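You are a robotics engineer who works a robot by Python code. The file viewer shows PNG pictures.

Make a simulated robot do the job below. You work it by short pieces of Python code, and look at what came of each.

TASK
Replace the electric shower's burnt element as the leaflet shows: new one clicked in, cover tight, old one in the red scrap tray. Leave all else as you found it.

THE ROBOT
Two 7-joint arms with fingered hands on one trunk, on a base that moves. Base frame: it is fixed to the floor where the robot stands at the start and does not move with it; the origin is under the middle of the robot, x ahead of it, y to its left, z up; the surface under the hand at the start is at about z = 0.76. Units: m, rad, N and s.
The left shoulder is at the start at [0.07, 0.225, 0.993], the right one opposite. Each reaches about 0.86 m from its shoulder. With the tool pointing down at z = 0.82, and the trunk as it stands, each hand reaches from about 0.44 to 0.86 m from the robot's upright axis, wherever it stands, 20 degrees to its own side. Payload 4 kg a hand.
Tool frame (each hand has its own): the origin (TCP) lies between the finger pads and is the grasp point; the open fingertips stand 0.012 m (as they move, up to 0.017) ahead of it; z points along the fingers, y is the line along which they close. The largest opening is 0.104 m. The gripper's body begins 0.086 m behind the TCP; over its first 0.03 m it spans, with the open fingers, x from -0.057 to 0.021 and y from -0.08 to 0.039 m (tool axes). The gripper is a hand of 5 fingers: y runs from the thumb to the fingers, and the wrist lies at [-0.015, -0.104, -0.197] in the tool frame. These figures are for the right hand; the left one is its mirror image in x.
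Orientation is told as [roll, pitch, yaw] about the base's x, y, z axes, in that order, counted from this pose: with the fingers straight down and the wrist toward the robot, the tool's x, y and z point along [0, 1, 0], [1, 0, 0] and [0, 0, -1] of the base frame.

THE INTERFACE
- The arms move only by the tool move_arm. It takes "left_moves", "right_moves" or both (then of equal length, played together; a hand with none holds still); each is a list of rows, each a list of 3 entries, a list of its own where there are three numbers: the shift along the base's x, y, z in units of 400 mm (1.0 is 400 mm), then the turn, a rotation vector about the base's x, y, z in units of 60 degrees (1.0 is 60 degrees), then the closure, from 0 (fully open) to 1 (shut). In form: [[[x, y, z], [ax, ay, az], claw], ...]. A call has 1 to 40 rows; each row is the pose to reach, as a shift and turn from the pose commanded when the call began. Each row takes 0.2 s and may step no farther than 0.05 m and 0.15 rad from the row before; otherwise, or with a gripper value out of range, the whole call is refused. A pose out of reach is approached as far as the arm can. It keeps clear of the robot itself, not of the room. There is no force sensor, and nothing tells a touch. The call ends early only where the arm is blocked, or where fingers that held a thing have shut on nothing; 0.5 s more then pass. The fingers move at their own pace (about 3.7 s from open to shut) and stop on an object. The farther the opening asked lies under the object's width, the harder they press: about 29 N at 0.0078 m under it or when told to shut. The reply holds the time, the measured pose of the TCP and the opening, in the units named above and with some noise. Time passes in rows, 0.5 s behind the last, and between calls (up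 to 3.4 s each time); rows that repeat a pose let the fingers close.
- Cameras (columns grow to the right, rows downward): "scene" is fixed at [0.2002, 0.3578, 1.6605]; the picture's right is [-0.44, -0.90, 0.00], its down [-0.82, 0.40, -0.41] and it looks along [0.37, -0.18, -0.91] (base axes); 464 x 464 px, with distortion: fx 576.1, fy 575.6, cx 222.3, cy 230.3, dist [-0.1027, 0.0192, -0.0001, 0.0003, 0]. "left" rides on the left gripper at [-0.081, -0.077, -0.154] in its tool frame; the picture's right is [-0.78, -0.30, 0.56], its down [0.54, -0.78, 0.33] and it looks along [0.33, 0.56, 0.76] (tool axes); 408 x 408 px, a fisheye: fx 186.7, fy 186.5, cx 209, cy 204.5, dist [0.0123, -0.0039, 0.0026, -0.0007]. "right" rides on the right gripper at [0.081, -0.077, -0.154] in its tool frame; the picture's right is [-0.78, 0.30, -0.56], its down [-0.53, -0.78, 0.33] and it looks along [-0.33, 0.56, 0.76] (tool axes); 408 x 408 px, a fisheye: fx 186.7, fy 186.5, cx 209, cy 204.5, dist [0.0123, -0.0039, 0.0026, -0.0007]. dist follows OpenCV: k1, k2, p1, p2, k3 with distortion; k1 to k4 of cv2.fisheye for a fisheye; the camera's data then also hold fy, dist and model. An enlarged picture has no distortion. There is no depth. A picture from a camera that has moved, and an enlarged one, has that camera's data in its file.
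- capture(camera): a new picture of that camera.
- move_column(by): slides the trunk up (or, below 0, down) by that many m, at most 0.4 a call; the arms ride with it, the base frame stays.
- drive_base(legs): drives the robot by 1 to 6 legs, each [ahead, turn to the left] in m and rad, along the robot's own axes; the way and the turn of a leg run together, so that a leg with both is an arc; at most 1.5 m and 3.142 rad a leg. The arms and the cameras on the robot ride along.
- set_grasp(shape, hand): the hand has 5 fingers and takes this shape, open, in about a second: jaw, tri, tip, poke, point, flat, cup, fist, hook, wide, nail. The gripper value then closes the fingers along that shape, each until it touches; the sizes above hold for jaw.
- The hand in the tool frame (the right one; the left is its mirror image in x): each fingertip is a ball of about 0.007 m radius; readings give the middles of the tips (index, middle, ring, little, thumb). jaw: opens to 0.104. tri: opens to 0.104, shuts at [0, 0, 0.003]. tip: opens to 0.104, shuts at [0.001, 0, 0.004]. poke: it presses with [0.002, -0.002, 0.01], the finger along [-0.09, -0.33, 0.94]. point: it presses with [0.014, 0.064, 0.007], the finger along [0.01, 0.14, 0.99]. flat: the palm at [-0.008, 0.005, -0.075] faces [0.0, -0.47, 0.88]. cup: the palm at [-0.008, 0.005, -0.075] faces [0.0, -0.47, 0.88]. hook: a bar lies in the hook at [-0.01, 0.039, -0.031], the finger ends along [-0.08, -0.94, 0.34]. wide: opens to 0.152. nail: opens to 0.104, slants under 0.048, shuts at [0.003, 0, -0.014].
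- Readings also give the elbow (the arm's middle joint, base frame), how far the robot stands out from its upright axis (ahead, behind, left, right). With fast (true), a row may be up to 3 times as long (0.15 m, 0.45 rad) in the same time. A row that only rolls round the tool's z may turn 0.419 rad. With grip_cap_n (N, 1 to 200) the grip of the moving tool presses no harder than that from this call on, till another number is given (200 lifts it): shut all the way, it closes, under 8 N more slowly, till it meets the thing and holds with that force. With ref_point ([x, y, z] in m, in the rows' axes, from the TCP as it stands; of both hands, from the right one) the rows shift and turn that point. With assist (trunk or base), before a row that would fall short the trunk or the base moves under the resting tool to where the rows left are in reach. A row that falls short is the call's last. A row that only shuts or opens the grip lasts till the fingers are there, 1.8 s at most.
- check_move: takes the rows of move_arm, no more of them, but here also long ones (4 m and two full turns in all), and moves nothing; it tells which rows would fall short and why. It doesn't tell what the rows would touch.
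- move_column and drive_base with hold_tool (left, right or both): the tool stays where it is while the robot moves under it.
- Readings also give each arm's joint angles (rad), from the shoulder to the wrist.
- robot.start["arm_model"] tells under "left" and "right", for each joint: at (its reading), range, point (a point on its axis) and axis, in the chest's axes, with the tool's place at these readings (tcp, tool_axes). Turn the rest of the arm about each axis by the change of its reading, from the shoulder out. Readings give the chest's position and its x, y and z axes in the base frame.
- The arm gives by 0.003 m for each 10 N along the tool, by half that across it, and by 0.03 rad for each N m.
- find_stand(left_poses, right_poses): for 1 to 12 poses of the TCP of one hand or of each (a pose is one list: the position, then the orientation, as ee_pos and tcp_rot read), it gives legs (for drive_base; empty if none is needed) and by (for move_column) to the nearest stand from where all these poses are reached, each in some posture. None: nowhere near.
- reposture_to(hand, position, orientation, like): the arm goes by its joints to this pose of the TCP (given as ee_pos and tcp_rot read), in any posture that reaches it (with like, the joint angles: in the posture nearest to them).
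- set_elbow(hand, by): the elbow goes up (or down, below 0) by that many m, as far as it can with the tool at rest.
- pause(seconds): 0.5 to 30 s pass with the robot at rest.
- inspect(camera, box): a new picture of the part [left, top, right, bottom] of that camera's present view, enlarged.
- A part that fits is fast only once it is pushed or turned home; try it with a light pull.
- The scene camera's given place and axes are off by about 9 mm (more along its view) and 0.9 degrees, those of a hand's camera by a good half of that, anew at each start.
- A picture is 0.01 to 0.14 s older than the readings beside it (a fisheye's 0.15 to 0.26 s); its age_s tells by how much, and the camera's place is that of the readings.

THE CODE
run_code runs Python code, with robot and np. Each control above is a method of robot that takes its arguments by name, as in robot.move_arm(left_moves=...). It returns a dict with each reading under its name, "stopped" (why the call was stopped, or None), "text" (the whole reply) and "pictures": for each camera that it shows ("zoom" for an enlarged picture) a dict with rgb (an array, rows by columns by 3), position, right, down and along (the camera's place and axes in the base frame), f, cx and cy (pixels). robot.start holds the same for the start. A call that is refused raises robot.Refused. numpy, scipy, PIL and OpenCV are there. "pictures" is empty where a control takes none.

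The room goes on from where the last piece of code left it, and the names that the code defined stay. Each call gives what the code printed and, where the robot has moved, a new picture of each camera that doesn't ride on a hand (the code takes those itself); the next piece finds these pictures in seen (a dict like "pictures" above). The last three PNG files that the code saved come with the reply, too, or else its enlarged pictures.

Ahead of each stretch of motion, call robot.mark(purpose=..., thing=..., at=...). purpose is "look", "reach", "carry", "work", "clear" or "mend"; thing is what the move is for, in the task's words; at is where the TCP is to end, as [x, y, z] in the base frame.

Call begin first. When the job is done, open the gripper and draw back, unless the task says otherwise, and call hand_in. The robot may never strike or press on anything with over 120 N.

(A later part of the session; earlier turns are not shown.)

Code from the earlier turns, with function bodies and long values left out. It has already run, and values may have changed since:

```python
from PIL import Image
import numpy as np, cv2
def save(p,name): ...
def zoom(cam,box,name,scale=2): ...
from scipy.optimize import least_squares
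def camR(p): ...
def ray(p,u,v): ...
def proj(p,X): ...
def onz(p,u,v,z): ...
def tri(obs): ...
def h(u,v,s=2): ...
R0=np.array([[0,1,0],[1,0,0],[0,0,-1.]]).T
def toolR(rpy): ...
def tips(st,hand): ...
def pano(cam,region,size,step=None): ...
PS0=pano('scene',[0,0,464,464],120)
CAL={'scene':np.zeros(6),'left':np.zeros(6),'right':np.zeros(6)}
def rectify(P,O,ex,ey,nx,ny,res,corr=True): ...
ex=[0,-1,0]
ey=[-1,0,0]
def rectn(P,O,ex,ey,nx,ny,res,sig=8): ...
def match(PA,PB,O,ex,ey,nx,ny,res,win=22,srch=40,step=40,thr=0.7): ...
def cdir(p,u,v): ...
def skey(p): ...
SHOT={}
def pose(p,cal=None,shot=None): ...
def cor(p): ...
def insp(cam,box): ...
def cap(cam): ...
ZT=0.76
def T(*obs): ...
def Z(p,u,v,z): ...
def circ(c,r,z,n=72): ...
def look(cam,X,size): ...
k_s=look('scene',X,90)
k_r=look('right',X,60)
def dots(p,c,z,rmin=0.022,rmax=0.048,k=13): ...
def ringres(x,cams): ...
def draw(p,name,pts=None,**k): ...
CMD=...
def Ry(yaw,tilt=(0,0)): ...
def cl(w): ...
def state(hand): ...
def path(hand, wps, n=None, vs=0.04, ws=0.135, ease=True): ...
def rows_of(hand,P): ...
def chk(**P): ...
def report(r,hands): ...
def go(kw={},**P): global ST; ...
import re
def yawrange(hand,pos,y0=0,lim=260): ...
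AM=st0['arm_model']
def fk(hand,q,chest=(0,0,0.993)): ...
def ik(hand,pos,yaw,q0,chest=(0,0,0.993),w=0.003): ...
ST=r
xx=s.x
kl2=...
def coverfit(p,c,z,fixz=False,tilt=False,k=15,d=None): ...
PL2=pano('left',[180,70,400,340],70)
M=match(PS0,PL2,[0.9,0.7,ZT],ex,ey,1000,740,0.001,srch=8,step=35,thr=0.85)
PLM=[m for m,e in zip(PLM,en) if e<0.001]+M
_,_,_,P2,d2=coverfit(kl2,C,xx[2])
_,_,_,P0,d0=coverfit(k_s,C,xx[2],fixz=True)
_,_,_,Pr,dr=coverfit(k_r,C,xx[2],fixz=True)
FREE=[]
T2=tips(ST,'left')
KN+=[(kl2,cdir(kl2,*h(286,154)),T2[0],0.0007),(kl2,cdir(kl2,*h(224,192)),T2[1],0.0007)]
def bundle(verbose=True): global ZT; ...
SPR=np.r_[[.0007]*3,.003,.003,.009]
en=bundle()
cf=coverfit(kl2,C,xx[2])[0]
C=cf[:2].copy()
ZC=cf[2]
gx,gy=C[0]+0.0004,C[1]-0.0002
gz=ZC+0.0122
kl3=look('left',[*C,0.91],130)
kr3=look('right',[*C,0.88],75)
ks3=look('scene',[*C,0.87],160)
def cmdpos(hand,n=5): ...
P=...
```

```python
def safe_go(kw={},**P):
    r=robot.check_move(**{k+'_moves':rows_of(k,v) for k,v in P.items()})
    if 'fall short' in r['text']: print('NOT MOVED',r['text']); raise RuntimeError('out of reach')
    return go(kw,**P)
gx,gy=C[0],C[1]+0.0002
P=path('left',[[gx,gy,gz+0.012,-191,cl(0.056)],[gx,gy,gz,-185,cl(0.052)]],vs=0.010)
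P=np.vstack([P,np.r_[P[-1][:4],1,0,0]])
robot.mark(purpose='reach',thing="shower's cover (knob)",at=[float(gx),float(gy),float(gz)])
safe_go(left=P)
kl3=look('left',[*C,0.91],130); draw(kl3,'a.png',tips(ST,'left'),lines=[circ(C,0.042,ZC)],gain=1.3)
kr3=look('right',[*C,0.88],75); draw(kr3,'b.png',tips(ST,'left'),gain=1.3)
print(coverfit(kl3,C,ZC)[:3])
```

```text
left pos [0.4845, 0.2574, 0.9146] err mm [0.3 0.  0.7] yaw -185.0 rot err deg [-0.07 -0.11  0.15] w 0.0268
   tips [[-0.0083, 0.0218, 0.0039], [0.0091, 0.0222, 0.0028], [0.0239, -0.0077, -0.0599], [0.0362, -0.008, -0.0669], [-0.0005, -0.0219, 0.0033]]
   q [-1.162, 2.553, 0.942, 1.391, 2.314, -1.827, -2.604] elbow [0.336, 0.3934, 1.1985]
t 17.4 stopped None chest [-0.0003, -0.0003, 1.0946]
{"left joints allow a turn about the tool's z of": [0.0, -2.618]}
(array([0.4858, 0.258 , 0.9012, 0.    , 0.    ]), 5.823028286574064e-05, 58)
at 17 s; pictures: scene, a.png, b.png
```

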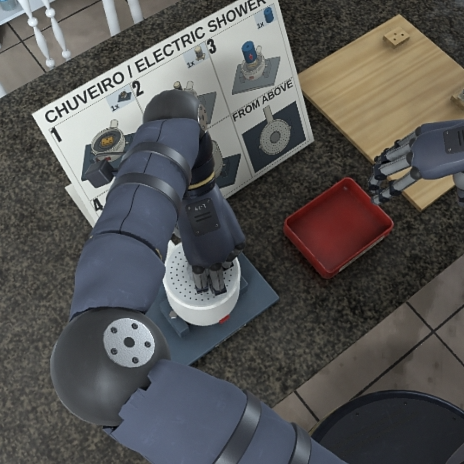

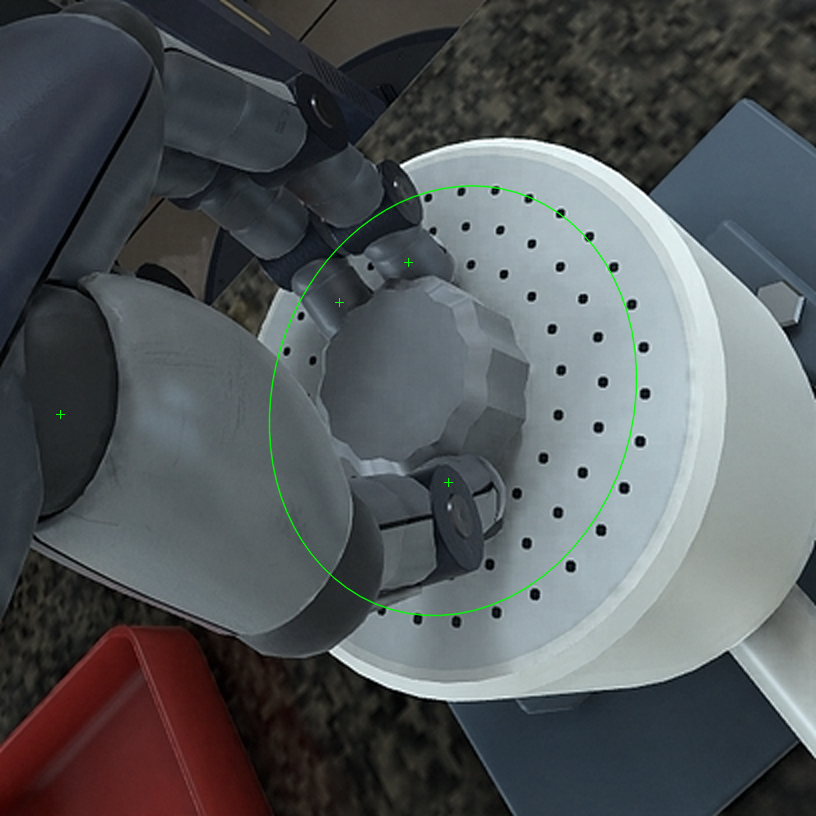

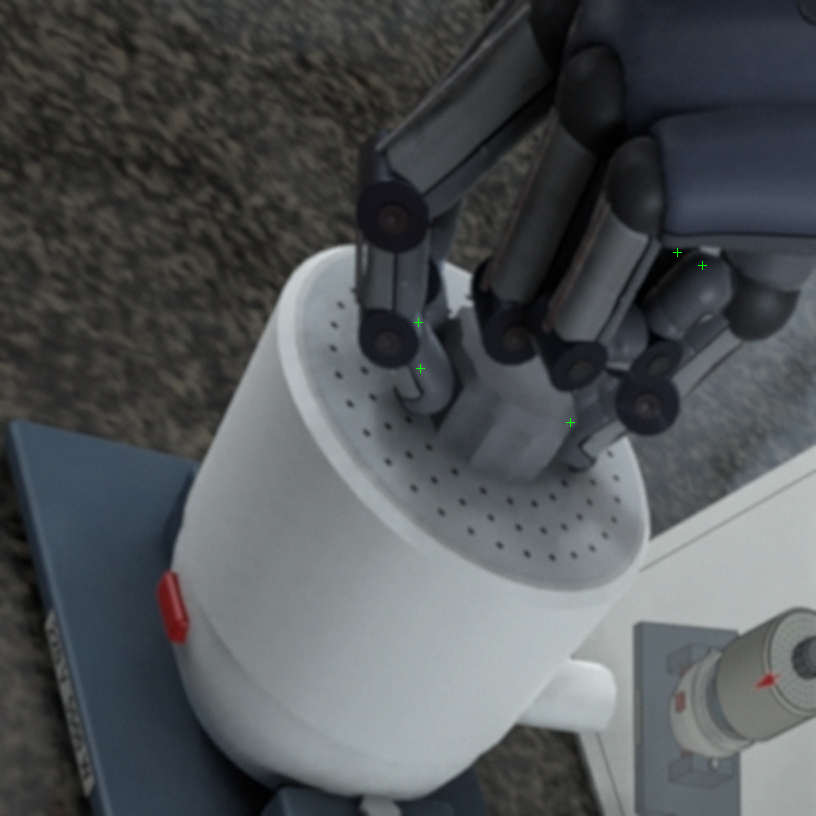

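```python
def ringid(P): return np.abs(np.linalg.norm(P,axis=1)[:,None]-np.array([.026,.034,.042])).argmin(1)
HOLES0=coverfit(k_s,C,ZC,fixz=True)[3]
NR=[int((ringid(HOLES0)==i).sum()) for i in range(3)]; print(NR)
def phases(P):
    rid=ringid(P); th=np.arctan2(P[:,1],P[:,0]); good=np.abs(np.linalg.norm(P,axis=1)-np.array([.026,.034,.042])[rid])<0.0006
    return [np.exp(1j*NR[i]*th[(rid==i)&good]).sum() for i in range(3)]
PH0=phases(HOLES0)
def cangle(P):
    ph=phases(P); a=np.radians(np.arange(0,180,0.1)); sc=sum((ph[i]*np.conj(PH0[i])/abs(PH0[i])*np.exp(-1j*NR[i]*a)).real for i in range(3))
    return round(float(np.degrees(a[sc.argmax()])),1),round(float(sc.max()/len(P)),2)
def coverstate(z,c=None,save=True,tilt=False):
    c=C if c is None else c
    a=look('left',[*c,z+0.008],130); b=look('right',[*c,z-0.022],75); s=look('scene',[*C,0.87],160)
    for nm,p in (('left',a),('right',b)):
        try:
            f=coverfit(p,c,z,tilt=tilt); print(nm,f[0],round(f[1]*1000,2),f[2],'angle',cangle(f[3]))
        except Exception as e: print(nm,e)
    Image.fromarray(np.hstack([draw(a,None,gain=1.2),draw(b,None,gain=1.2)])).save('a.png'); draw(s,'b.png',scale=1,gain=1.2)
    return a,b,s
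for p in (kl3,kr3): f=coverfit(p,C,ZC); print(f[0],cangle(f[3]))
P=path('left',[[gx,gy,gz+0.0004,-140,1]],ws=0.12)
robot.mark(purpose='work',thing="shower's cover: unscrew",at=[float(gx),float(gy),float(gz)])
safe_go(left=P)
v1=coverstate(ZC)
```

```text
[20, 26, 32]
[0.4858 0.258  0.9012 0.     0.    ] (0.3, 0.76)
[0.4859 0.2574 0.9015 0.     0.    ] (179.8, 0.96)
left pos [0.4848, 0.2569, 0.915] err mm [ 0.6 -0.5  0.7] yaw -140.0 rot err deg [ 0.16 -0.01 -0.09] w 0.0244
   tips [[-0.0078, 0.0213, 0.0044], [0.0095, 0.0199, 0.0038], [0.0251, -0.0045, -0.0664], [0.037, -0.0057, -0.0702], [-0.0053, -0.0224, 0.0033]]
   q [-1.127, 2.386, 0.902, 1.417, 2.546, -1.56, -2.035] elbow [0.3048, 0.4423, 1.19]
t 19.5 stopped None chest [-0.0002, 0.0004, 1.0948]
{"left joints allow a turn about the tool's z of": [0.873, -1.92]}
left [0.4851 0.2588 0.9023 0.     0.    ] 0.04 46 angle (52.8, 0.89)
right [0.4856 0.2567 0.9022 0.     0.    ] 0.07 43 angle (52.1, 0.91)
at 19 s; pictures: scene, a.png, b.png
```

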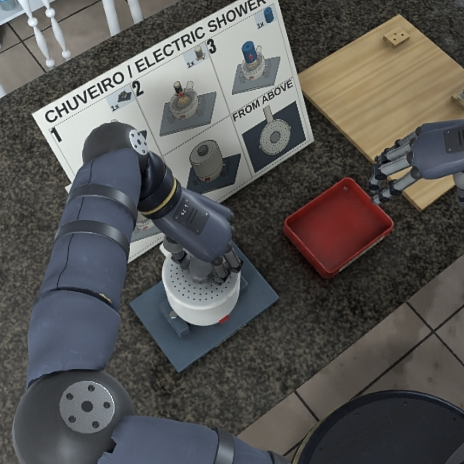

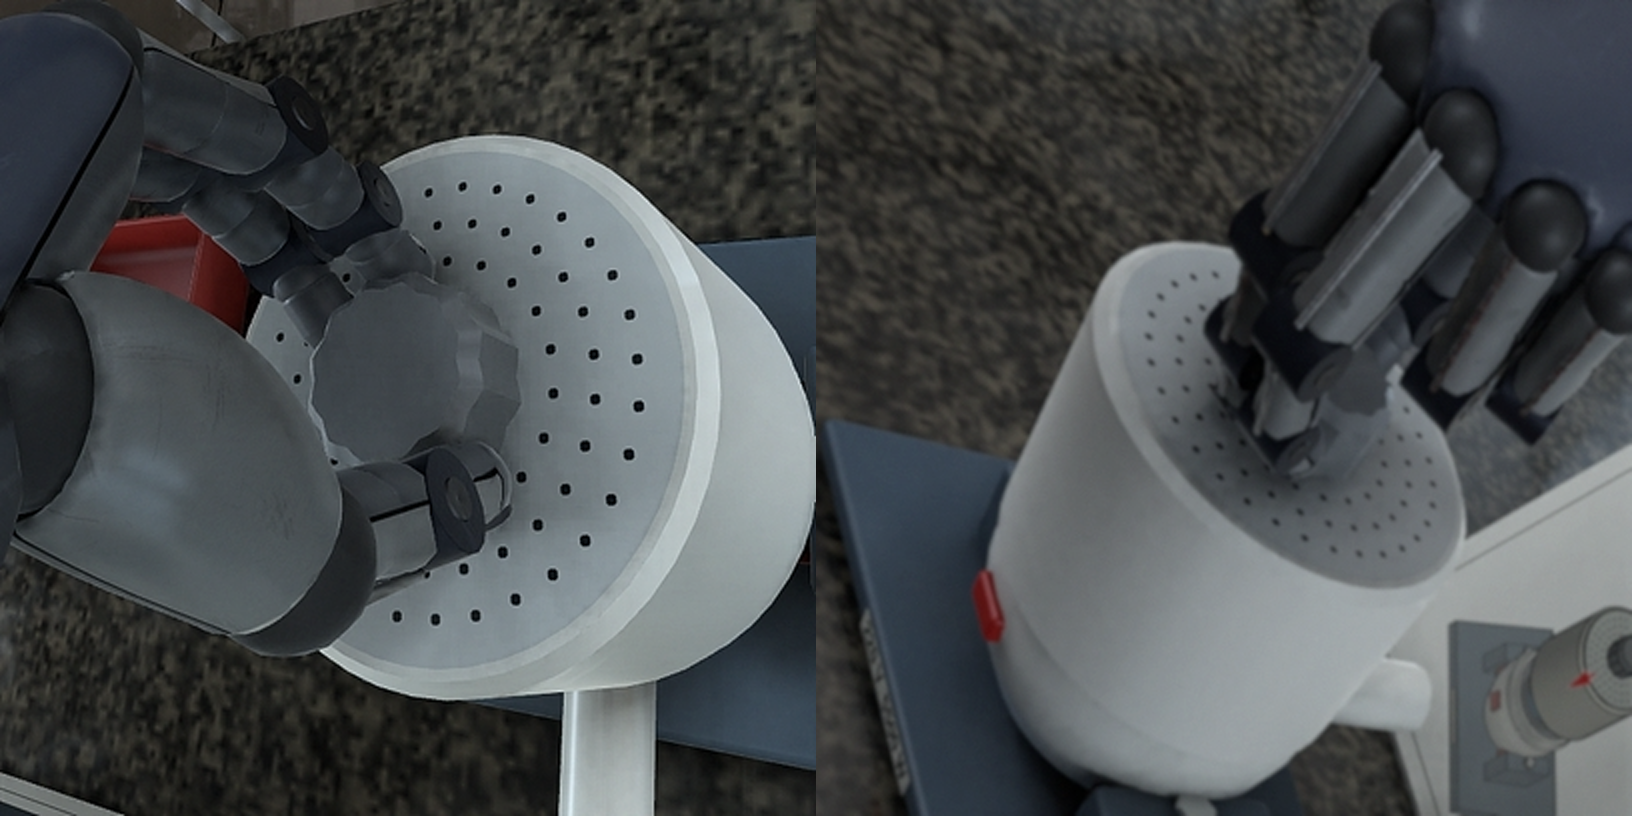

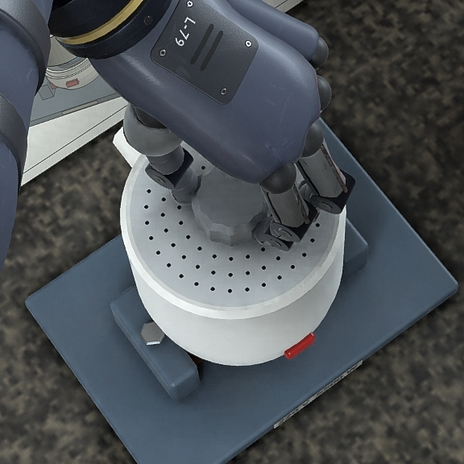

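```python
P=path('left',[[gx,gy,gz+0.0020,-10,1]],ws=0.135)
robot.mark(purpose='work',thing="shower's cover: unscrew",at=[float(gx),float(gy),float(gz+0.002)])
safe_go(dict(grip_cap_n=18),left=P)
v2=coverstate(ZC+0.002)
```

```text
NOT MOVED left hand would fall short: row 16 (row 16: joint 2 at its end (1 is at the shoulder); short by 0.0 m and 0.122 rad; another posture of the arm reaches the last pose; with assist the robot looks for a place from which the rows are in reach)
left fingertips at the last pose, as now bent (base frame): [[0.504, 0.246, 0.912], [0.505, 0.264, 0.913], [0.485, 0.283, 0.982], [0.485, 0.295, 0.986], [0.461, 0.257, 0.913]]
Traceback (most recent call last):
  File "code25", line 4, in <module>
    safe_go(dict(grip_cap_n=18),left=P)
    ~~~~~~~^^^^^^^^^^^^^^^^^^^^^^^^^^^^
  File "code23", line 4, in safe_go
    if 'fall short' in r['text']: print('NOT MOVED',r['text']); raise RuntimeError('out of reach')
                                                                ^^^^^^^^^^^^^^^^^^^^^^^^^^^^^^^^^^
RuntimeError: out of reach
at 19 s; pictures: scene
```

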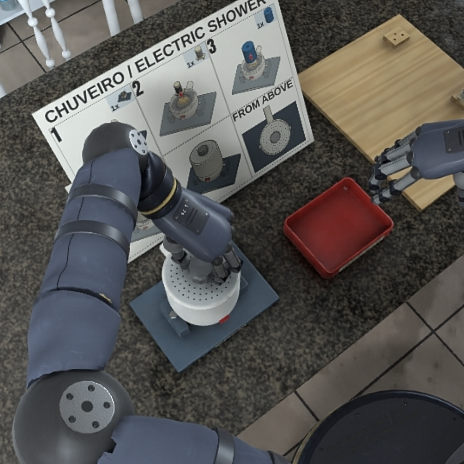

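```python
for ws in (0.08,0.1,0.12,0.135):
    P=path('left',[[gx,gy,gz+0.0035,110,1]],ws=ws)[:40]; print(ws,P[-1][3]); r=chk(left=P)
    m=re.search(r'short: row (\d+)',r['text'])
    if m: print('   yaw',P[int(m.group(1))-1][3])
for st in (10,12,15,20):
    P=np.array([[gx,gy,gz+0.0004,a,1,0,0] for a in np.arange(-140+st,115,st)]); print('step',st); chk(left=P)
# self-motion families
def family(hand,pos,yaw,chest,N=60,seed=0):
    rg=np.array(AM[hand]['range']); rs=np.random.RandomState(seed); out=[]
    for i in range(N):
        q,e=ik(hand,np.array(pos),yaw,rs.uniform(rg[:,0],rg[:,1]),chest,w=1e-5)
        if e<0.001 and q[5]<0: out.append(np.r_[q,fk(hand,q,chest)[2][3]])
    out=np.array(out); return out[np.lexsort((out[:,9],out[:,1]>np.pi/2))]
for yaw in (-140,-80,-25,30,90):
    F=family('left',[gx,gy,gz],yaw,(0,0,1.0945),N=40); print(yaw); print(np.round(F[::max(1,len(F)//10)],2))
```

```text
0.08 43.74060150375939
every row is in reach
0.1 91.63507109004738
every row is in reach
0.12 110.0
every row is in reach
0.135 110.0
left hand would fall short: row 16 (row 16: joint 2 at its end (1 is at the shoulder); short by 0.0 m and 0.122 rad; another posture of the arm reaches the last pose; with assist the robot looks for a place from which the rows are in reach)
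   yaw -19.006410256410277
step 10
every row is in reach
step 12
every row is in reach
step 15
left hand would fall short: row 8 (row 8: joint 2 at its end (1 is at the shoulder); short by 0.0 m and 0.105 rad; another posture of the arm reaches the last pose; with assist the robot looks for a place from which the rows are in reach)
step 20
every row is in reach
-140
[[ 1.26  0.79 -1.01  1.42  1.97 -2.   -1.67  0.31  0.45  1.03]
 [ 1.26  0.79 -1.02  1.42  1.97 -2.   -1.67  0.31  0.45  1.03]
 [ 1.26  0.79 -1.02  1.42  1.97 -2.   -1.67  0.31  0.45  1.03]
 [ 1.28  0.8  -1.05  1.42  1.99 -1.98 -1.68  0.31  0.45  1.03]
 [-1.05  2.44  0.76  1.42  2.64 -1.52 -2.11  0.3   0.43  1.21]]
-80
[[ 0.69  0.57 -0.06  1.78  1.39 -2.01 -0.75  0.26  0.4   0.89]
 [ 0.74  0.79 -0.28  1.78  1.57 -1.77 -0.73  0.24  0.46  0.93]
 [ 0.78  0.86 -0.38  1.78  1.63 -1.69 -0.73  0.24  0.47  0.95]
 [ 0.81  0.91 -0.45  1.78  1.67 -1.63 -0.74  0.23  0.48  0.96]
 [ 1.34  1.16 -1.23  1.78  1.98 -1.27 -0.83  0.22  0.52  1.07]
 [ 1.73  1.18 -1.72  1.78  2.13 -1.12 -0.91  0.21  0.52  1.11]
 [ 2.08 -0.4   2.17  1.78 -1.64 -1.68 -2.6   0.35  0.11  1.24]
 [ 2.09 -0.39  2.19  1.78 -1.65 -1.67 -2.6   0.35  0.11  1.24]]
-25
[[ 0.54  0.41  0.08  2.16  0.75 -2.01 -0.05  0.24  0.36  0.84]
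 [ 0.53  0.46  0.05  2.16  0.8  -1.97 -0.    0.24  0.37  0.85]
 [ 0.7   1.06 -0.46  2.16  1.16 -1.42  0.36  0.19  0.51  0.98]
 [ 0.72  1.07 -0.48  2.16  1.17 -1.41  0.36  0.19  0.51  0.98]
 [ 0.76  1.11 -0.55  2.16  1.19 -1.37  0.38  0.19  0.52  0.99]
 [ 0.78  1.12 -0.57  2.16  1.19 -1.35  0.39  0.19  0.52  1.  ]
 [ 0.81  1.14 -0.61  2.16  1.2  -1.33  0.39  0.19  0.52  1.  ]
 [ 0.83  1.15 -0.64  2.16  1.21 -1.32  0.4   0.19  0.52  1.01]
 [ 1.2   1.27 -1.09  2.16  1.27 -1.15  0.46  0.18  0.53  1.06]
 [ 1.27  1.28 -1.17  2.16  1.28 -1.13  0.47  0.18  0.54  1.07]
 [ 1.52  1.29 -1.46  2.16  1.31 -1.05  0.49  0.18  0.54  1.09]
 [ 1.53  1.29 -1.47  2.16  1.31 -1.05  0.5   0.18  0.54  1.09]
 [ 2.43 -0.38  2.52  2.16 -1.33 -0.99 -2.1   0.29  0.11  1.32]
 [-0.86  1.93  0.8   2.16  1.39 -0.79  0.57  0.18  0.53  1.17]
 [-0.51  2.21  0.3   2.16  1.48 -0.46  0.65  0.18  0.49  1.26]
 [-0.43  2.57  0.02  2.16  1.68 -0.08  0.63  0.2   0.4   1.34]]
30
[[ 0.59 -0.33  0.17  2.23 -0.71 -2.01 -0.12  0.26  0.12  0.84]
 [ 0.6  -0.4   0.21  2.23 -0.76 -1.96 -0.18  0.26  0.1   0.85]
 [ 0.6  -0.4   0.21  2.23 -0.76 -1.96 -0.18  0.26  0.1   0.85]
 [ 0.95  0.87 -0.78  2.23  0.71 -2.01  1.37  0.26  0.47  0.98]
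 [ 0.95  0.87 -0.78  2.23  0.71 -2.01  1.37  0.26  0.47  0.98]
 [ 0.95  0.87 -0.78  2.23  0.71 -2.01  1.37  0.26  0.47  0.98]
 [ 0.97  0.88 -0.81  2.23  0.72 -1.99  1.39  0.26  0.47  0.98]
 [ 1.1   0.95 -0.96  2.23  0.8  -1.92  1.48  0.26  0.48  1.01]
 [ 1.18  0.98 -1.05  2.23  0.84 -1.88  1.52  0.26  0.49  1.03]
 [ 1.6   1.04 -1.54  2.23  0.97 -1.69  1.67  0.25  0.5   1.1 ]
 [ 1.68  1.04 -1.64  2.23  0.99 -1.65  1.7   0.25  0.5   1.11]
 [-1.09  2.16  1.07  2.23  1.08 -1.46  1.81  0.25  0.49  1.18]
 [-0.82  2.29  0.74  2.23  1.15 -1.27  1.9   0.25  0.46  1.24]
 [-0.72  2.37  0.61  2.23  1.18 -1.16  1.95  0.24  0.45  1.27]
 [-0.61  2.52  0.45  2.23  1.22 -1.    2.02  0.24  0.41  1.31]]
90
[[ 1.82  0.71 -1.83  1.9   1.45 -2.01  2.68  0.33  0.42  1.15]
 [ 1.84  0.71 -1.85  1.9   1.46 -1.99  2.68  0.33  0.42  1.16]
 [ 1.84  0.71 -1.86  1.9   1.46 -1.99  2.68  0.33  0.42  1.16]
 [-1.03  2.55  0.93  1.9   1.63 -1.74  2.69  0.32  0.4   1.23]
 [-1.01  2.56  0.91  1.9   1.64 -1.72  2.69  0.32  0.39  1.23]
 [-1.01  2.56  0.9   1.9   1.65 -1.71  2.69  0.32  0.39  1.24]
 [-1.    2.56  0.89  1.9   1.65 -1.7   2.69  0.32  0.39  1.24]]
at 19 s; pictures: scene
```

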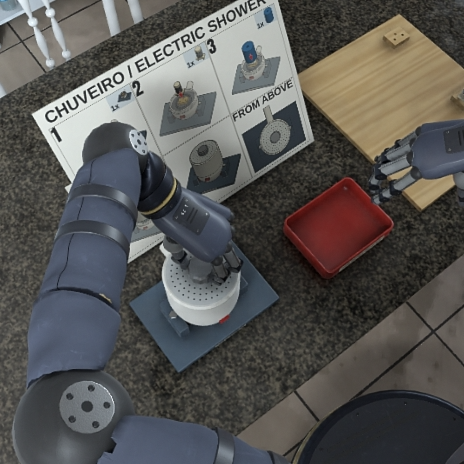

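```python
P=path('left',[[gx,gy,gz+0.0022,20,1]],ws=0.095)
robot.mark(purpose='work',thing="shower's cover: unscrew",at=[float(gx),float(gy),float(gz+0.002)])
safe_go(dict(grip_cap_n=18),left=P)
v2=coverstate(ZC+0.002)
```

```text
left pos [0.4841, 0.2592, 0.9158] err mm [-0.1  1.8 -0.3] yaw 20.0 rot err deg [ 0.   -0.18 -0.12] w 0.0274
   tips [[-0.009, 0.021, 0.0041], [0.0089, 0.0209, 0.0048], [0.0251, -0.0045, -0.0664], [0.037, -0.0057, -0.0702], [0.0003, -0.0239, 0.0033]]
   q [-0.656, 2.335, 0.538, 2.257, 1.138, -1.03, 1.796] elbow [0.2288, 0.4555, 1.2733]
t 26.1 stopped None chest [0.0007, -0.0004, 1.093]
{"left joints allow a turn about the tool's z of": [0.873, -1.571]}
left [0.4856 0.2562 0.9029 0.     0.    ] 0.05 49 angle (24.2, 0.86)
right [0.485  0.2557 0.9039 0.     0.    ] 0.08 39 angle (23.0, 1.0)
at 26 s; pictures: scene, a.png, b.png
```

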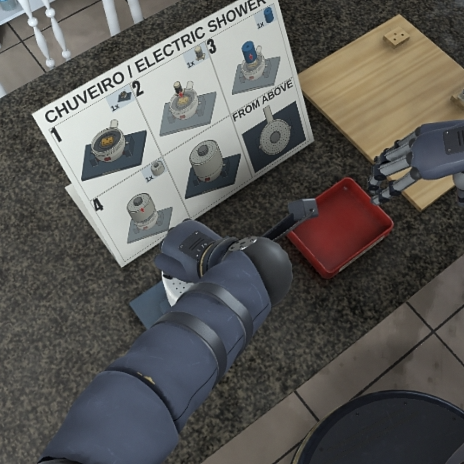

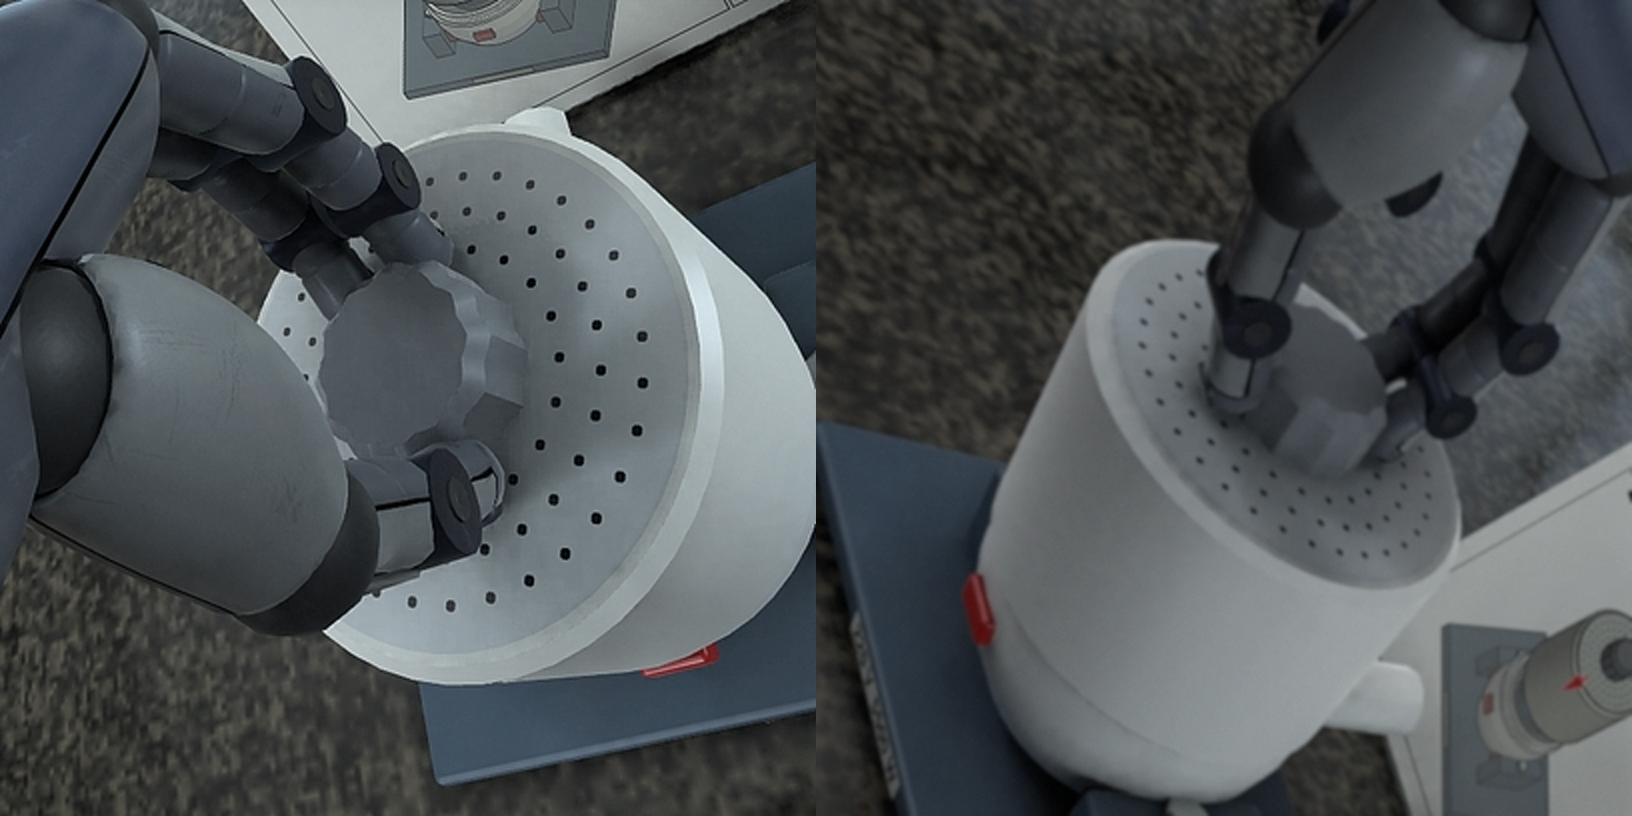

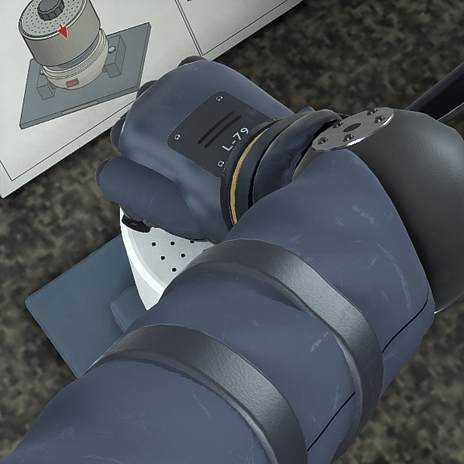

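```python
def refine(cam,region=None,ref=None,size=80,verbose=True):
    region=region or ([130,20,400,390] if cam=='left' else [20,20,290,390])
    P=pano(cam,region,size); pose(P[0]); k=P[0]['_k']; SHOT.setdefault(k,np.zeros(6))
    for it in range(2):
        M=match(ref or PS0,P,[0.9,0.7,ZT],ex,ey,1000,740,0.001,srch=9 if it==0 else 3,step=30,thr=0.8)
        if len(M)<6: print('few matches',len(M)); return P
        X=np.array([m['X'] for m in M]); d=np.array([m['db'] for m in M])
        def f(s,raw=False):
            o,R=pose(P[0],None,{k:s}); B=d@R; e=(o+B*((ZT-o[2])/B[:,2])[:,None]-X)[:,:2]
            if raw: return np.linalg.norm(e,axis=1)
            r=e/0.0003; nn=np.linalg.norm(r,axis=1,keepdims=True)+1e-9
            return np.r_[(r/nn*np.sqrt(np.log1p(nn**2))).ravel(),s/SPR]
        s=least_squares(f,SHOT[k],x_scale=0.001); SHOT[k]=s.x
    if verbose: print(cam,'shot corr (mm, mrad)',np.round(s.x*1000,1),'n',len(M),'median mm',round(np.median(f(s.x,True))*1000,2))
    P[0]['_M']=M
    return P
P=path('left',[[gx,gy-0.0005,gz+0.0030,90,1],[gx,gy-0.0005,gz+0.0055,108,1]],ws=0.095)
robot.mark(purpose='work',thing="shower's cover: unscrew",at=[float(gx),float(gy),float(gz+0.0055)])
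safe_go(left=P)
RP3=refine('right'); LP3=refine('left')
v3=coverstate(ZC+0.003,tilt=True)
```

```text
left pos [0.4841, 0.2575, 0.9174] err mm [-0.1  0.6 -2. ] yaw 108.0 rot err deg [-0.18  0.36  0.12] w 0.027
   tips [[-0.0095, 0.0224, 0.0036], [0.0076, 0.0213, 0.0043], [0.0251, -0.0045, -0.0664], [0.037, -0.0057, -0.0702], [-0.0013, -0.0248, 0.003]]
   q [-1.093, 2.562, 0.993, 1.763, 1.772, -1.848, 2.894] elbow [0.3291, 0.3913, 1.216]
t 29.8 stopped None chest [0.0003, -0.0, 1.0929]
{"left joints allow a turn about the tool's z of": [5.236, -0.175]}
right shot corr (mm, mrad) [-0.7  1.3  1.  -0.1  1.3  1.7] n 94 median mm 0.11
left shot corr (mm, mrad) [ -1.1  -0.8  -0.7  -3.4  -1.5 -18. ] n 83 median mm 0.1
left [0.4844 0.2569 0.9044 0.0029 0.0008] 0.05 44 angle (111.6, 0.87)
right [0.4843 0.2569 0.9041 0.0023 0.0008] 0.05 44 angle (111.6, 0.99)
at 30 s; pictures: scene, a.png, b.png
```

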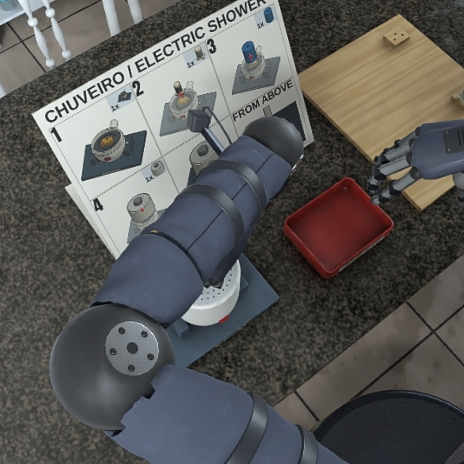

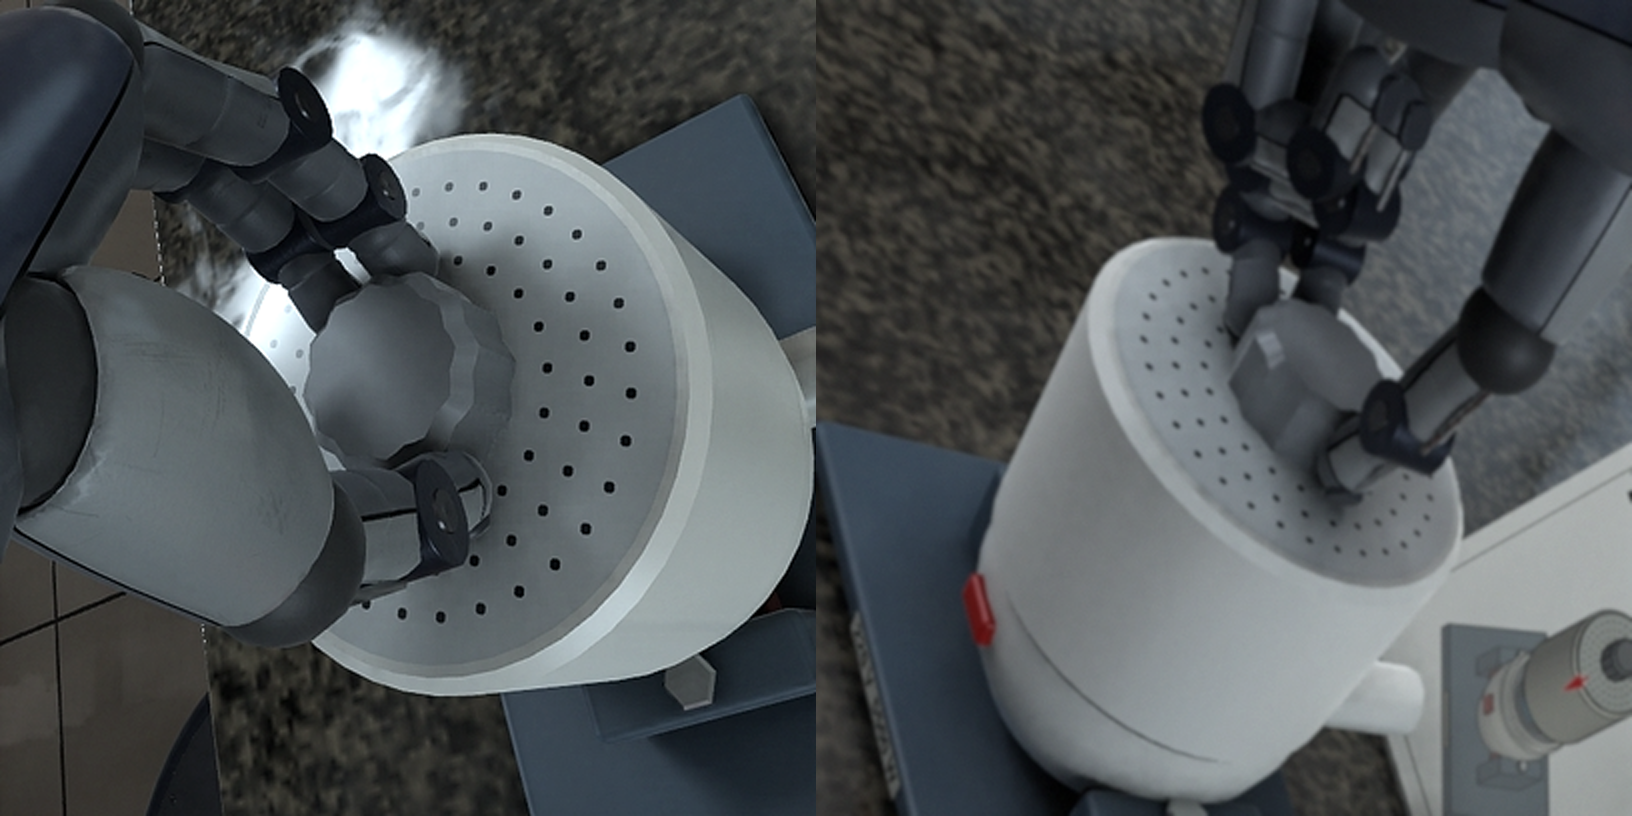

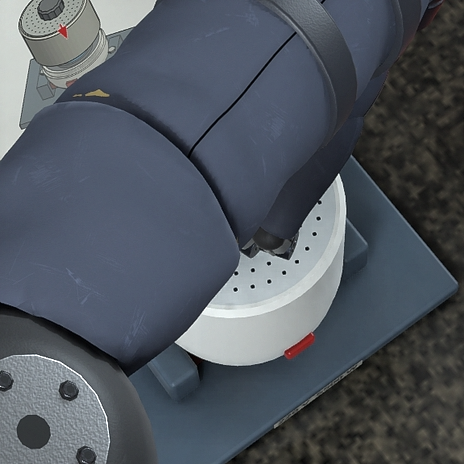

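```python
def spin(hand,y1,step,c=None,p=None):
    s=state(hand); m=int(np.ceil(abs(y1-s[3])/step+1.8)); v=np.ones(m); v[0]=v[-1]=0.35; v[1]=v[-2]=0.75
    P=np.tile(s,(m,1)); P[:,3]=s[3]+(y1-s[3])*np.cumsum(v)/v.sum()
    if c is not None: P[:,4]=c
    if p is not None: P[:,:3]=p
    return P
gz2=gz+0.0024
pw_=[gx,gy,gz2+0.002]
for step in (14,12,11,10,9,8):
    P=np.vstack([np.r_[pw_,108,1,0,0],np.r_[pw_,108,cl(0.056),0,0],spin('left',-150,step,cl(0.056),pw_),np.r_[gx,gy,gz2,-150,cl(0.05),0,0],np.r_[gx,gy,gz2,-150,1,0,0]])
    r=chk(left=P)
    if 'short' not in r['text']: break
print(step,len(P))
robot.mark(purpose='reach',thing="shower's cover (knob): second stroke",at=[float(gx),float(gy),float(gz2)])
safe_go(left=P)
v4=coverstate(ZC+0.0025)
```

```text
every row is in reach
14 25
left pos [0.4849, 0.2585, 0.9158] err mm [ 0.7  1.1 -0.5] yaw -150.0 rot err deg [-0.13 -0.01 -0.06] w 0.0313
   tips [[-0.0095, 0.0224, 0.0036], [0.0088, 0.0226, 0.0028], [0.0248, -0.0071, -0.06], [0.036, -0.0064, -0.0656], [0.0001, -0.0238, 0.0033]]
   q [-1.166, 2.414, 0.967, 1.391, 2.485, -1.662, -2.142] elbow [0.3106, 0.4334, 1.1879]
t 37.2 stopped None chest [-0.0002, -0.0001, 1.0933]
{"left joints allow a turn about the tool's z of": [0.698, -2.094]}
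left [0.4841 0.2582 0.9045 0.     0.    ] 0.06 50 angle (112.6, 0.82)
right [0.4854 0.2566 0.9031 0.     0.    ] 0.08 33 angle (112.2, 0.97)
at 37 s; pictures: scene, a.png, b.png
```

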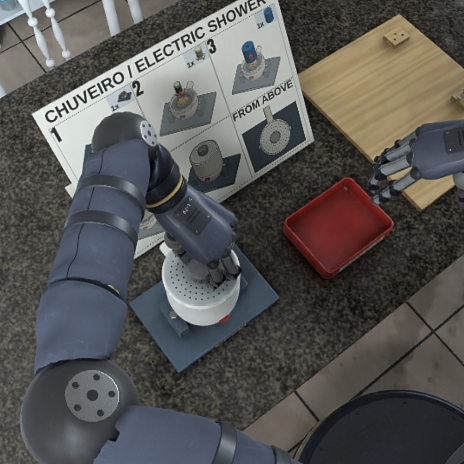

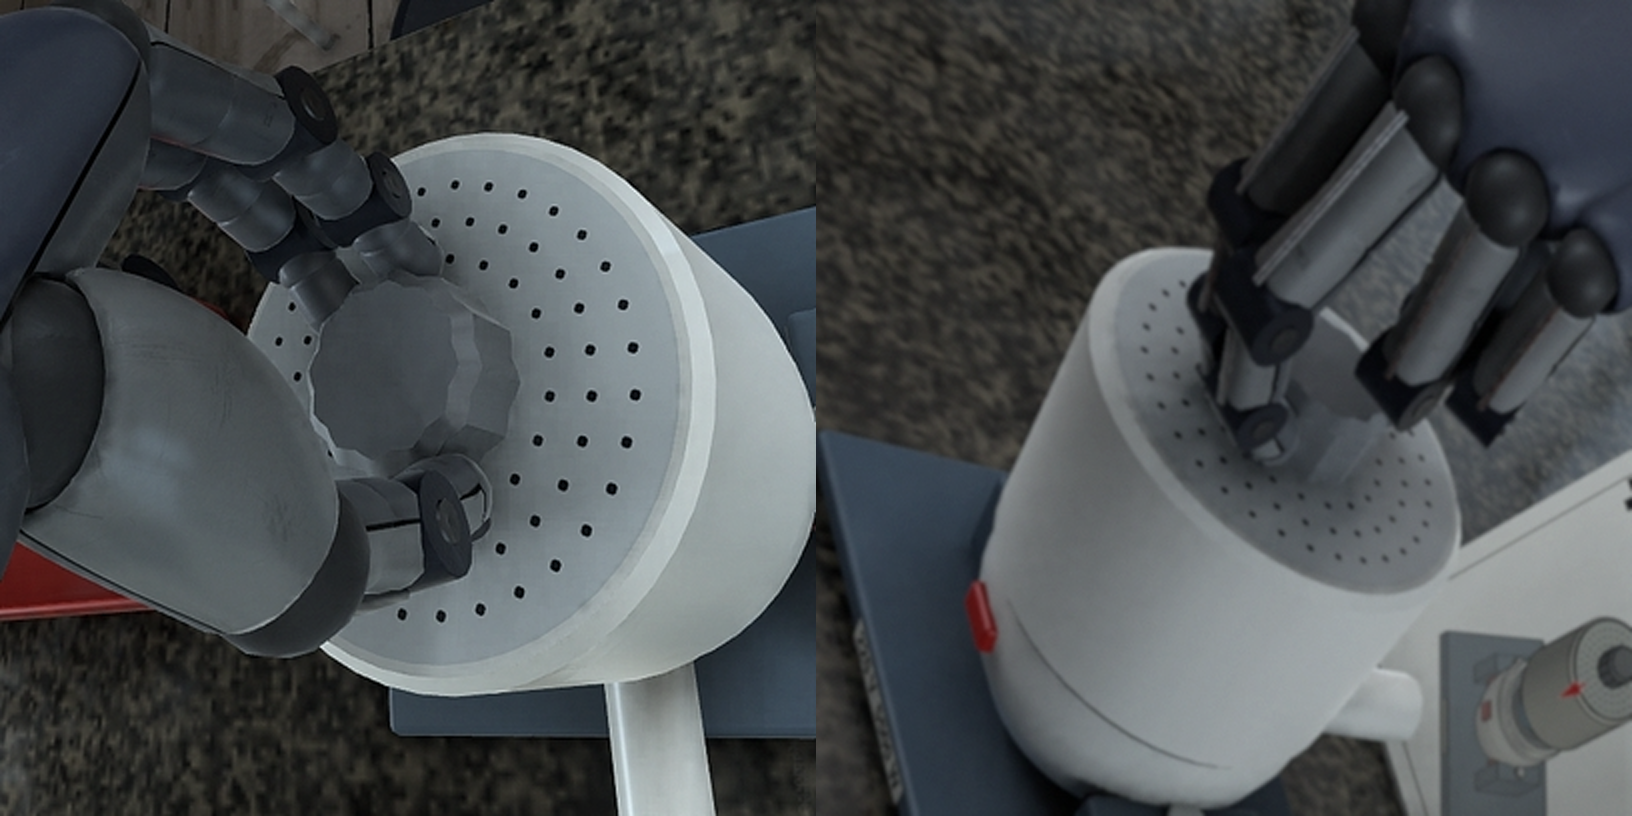

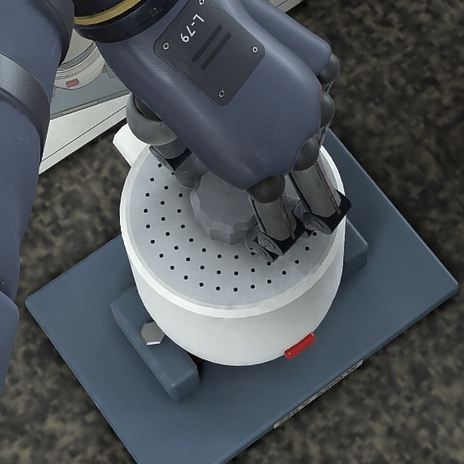

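```python
P=path('left',[[gx,gy-0.0003,gz2+0.0012,-100,1],[gx,gy-0.0003,gz2+0.004,-55,1]],ws=0.10)
robot.mark(purpose='work',thing="shower's cover: unscrew",at=[float(gx),float(gy),float(gz2+0.004)])
safe_go(left=P)
LP5=refine('left')
v5=coverstate(ZC+0.004,tilt=True)
```

```text
left pos [0.4851, 0.2573, 0.9171] err mm [ 0.9  0.2 -3.2] yaw -55.0 rot err deg [ 0.16  0.46 -0.17] w 0.0307
   tips [[-0.0077, 0.0217, 0.0045], [0.0084, 0.0201, 0.0033], [0.0263, -0.0037, -0.0669], [0.0364, -0.0052, -0.0714], [0.0001, -0.0238, 0.0033]]
   q [-0.668, 2.082, 0.508, 1.963, 2.206, -0.639, -0.546] elbow [0.1903, 0.5096, 1.2165]
t 41.1 stopped None chest [0.0003, 0.0005, 1.0931]
{"left joints allow a turn about the tool's z of": [2.269, -0.524]}
left shot corr (mm, mrad) [ -0.3  -2.    0.2   2.1  -1.6 -32. ] n 153 median mm 0.08
left [ 0.4842  0.2572  0.905   0.0009 -0.0001] 0.05 45 angle (25.7, 0.93)
right [0.4856 0.2565 0.904  0.0004 0.    ] 0.05 39 angle (24.9, 0.95)
at 41 s; pictures: scene, a.png, b.png
```

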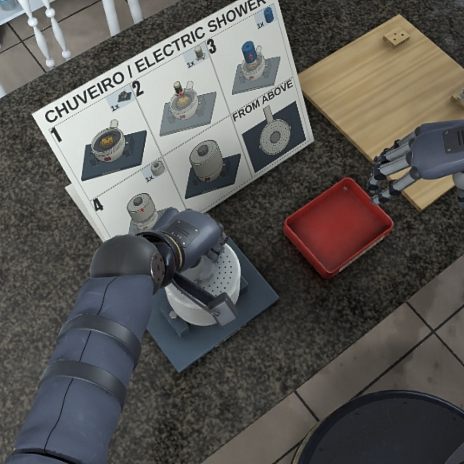

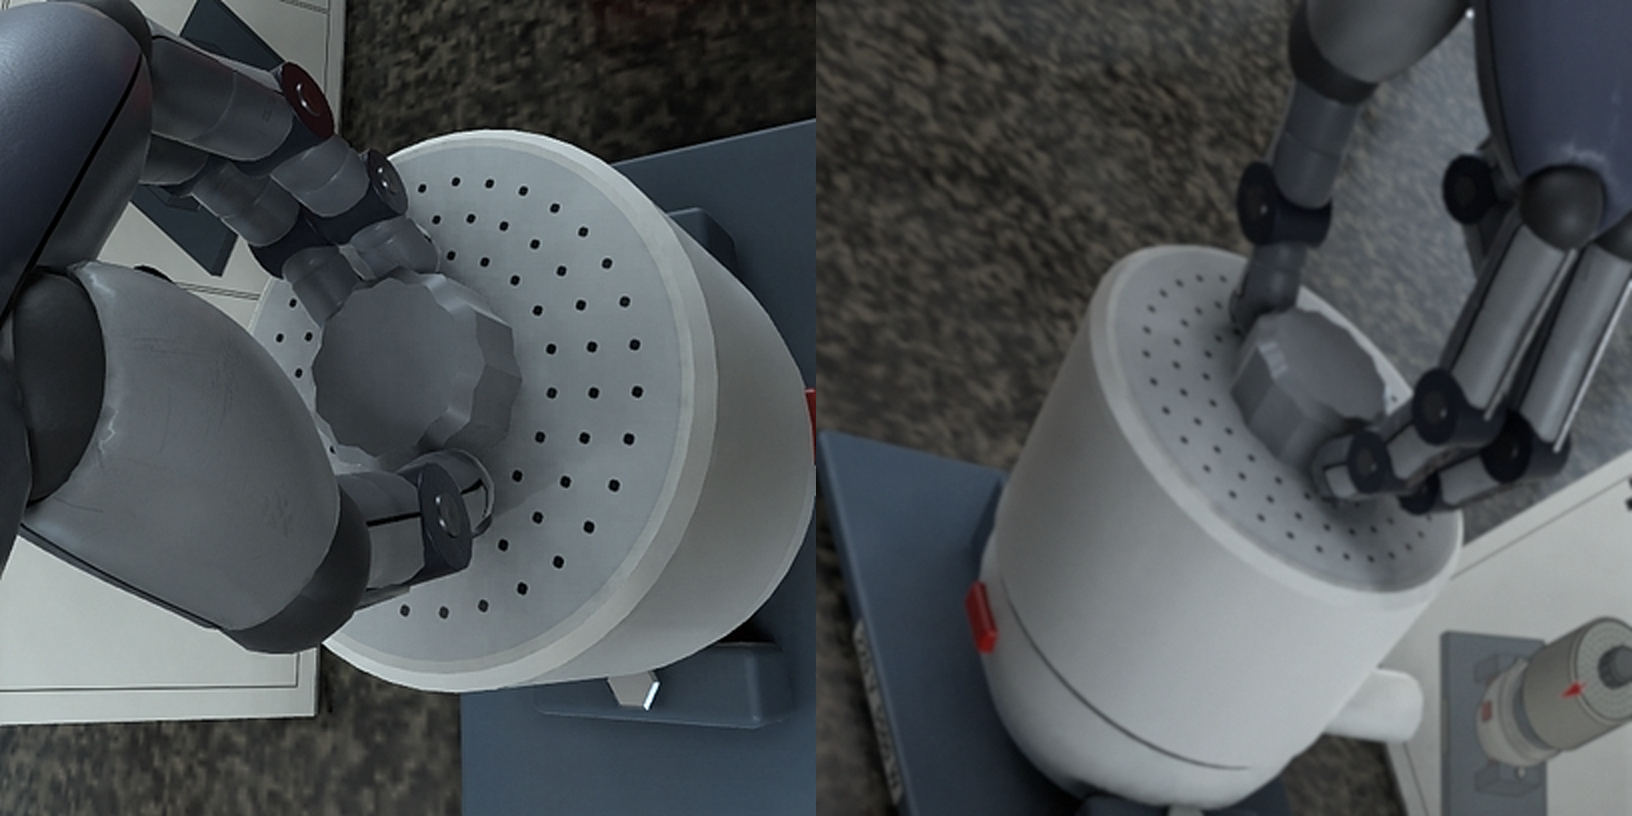

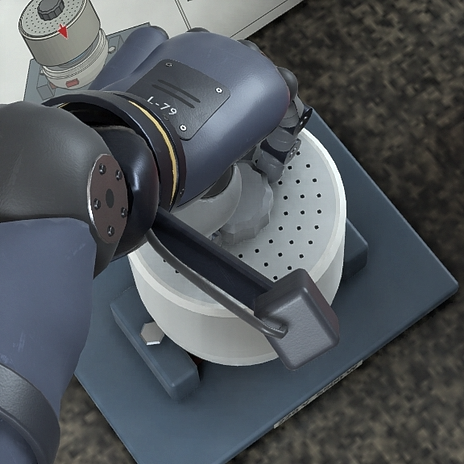

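```python
robot.mark(purpose='work',thing="shower's cover: unscrew",at=[float(gx),float(gy),float(gz2+0.005)])
P=path('left',[[gx,gy-0.0003,gz2+0.0046,30,1]],ws=0.095)
r=safe_go(left=P)
if r['left_ee_pos'][2]-CMD['left']['p'][2]<-0.0017:
    P=path('left',[[gx,gy-0.0003,gz2+0.0052,109,1]],ws=0.11)
    r=safe_go(left=P)
LP6=refine('left')
v6=coverstate(ZC+0.005,tilt=True)
```

```text
left pos [0.4832, 0.2584, 0.9182] err mm [-1.   1.3 -2.7] yaw 30.0 rot err deg [-0.27  0.24  0.14] w 0.0295
   tips [[-0.0077, 0.0217, 0.0045], [0.0096, 0.0224, 0.0043], [0.0263, -0.0037, -0.0669], [0.0364, -0.0052, -0.0714], [0.0001, -0.0238, 0.0033]]
   q [-0.696, 2.374, 0.604, 2.234, 1.211, -1.152, 1.936] elbow [0.2386, 0.4461, 1.2701]
t 44.8 stopped None chest [0.0002, 0.0004, 1.093]
{"left joints allow a turn about the tool's z of": [3.84, -1.396]}
left pos [0.4841, 0.2572, 0.919] err mm [-0.1  0.1 -2.5] yaw 109.0 rot err deg [-0.42 -0.02 -0.31] w 0.0297
   tips [[-0.0077, 0.0234, 0.0038], [0.0096, 0.0224, 0.0043], [0.0263, -0.0037, -0.0669], [0.0364, -0.0052, -0.0714], [0.0001, -0.0238, 0.0033]]
   q [-1.084, 2.562, 0.988, 1.759, 1.784, -1.843, 2.901] elbow [0.3284, 0.3956, 1.2158]
t 48.0 stopped None chest [0.0, 0.0001, 1.0927]
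{"left joints allow a turn about the tool's z of": [5.236, 0.0]}
left shot corr (mm, mrad) [-0.9 -0.7  1.2  0.5  1.4 -8.7] n 83 median mm 0.11
left [ 0.4844  0.2569  0.9066 -0.0022  0.0025] 0.07 48 angle (12.2, 0.91)
right [ 0.4856  0.2565  0.9052 -0.0008  0.    ] 0.07 47 angle (11.7, 0.95)
at 48 s; pictures: scene, a.png, b.png
```

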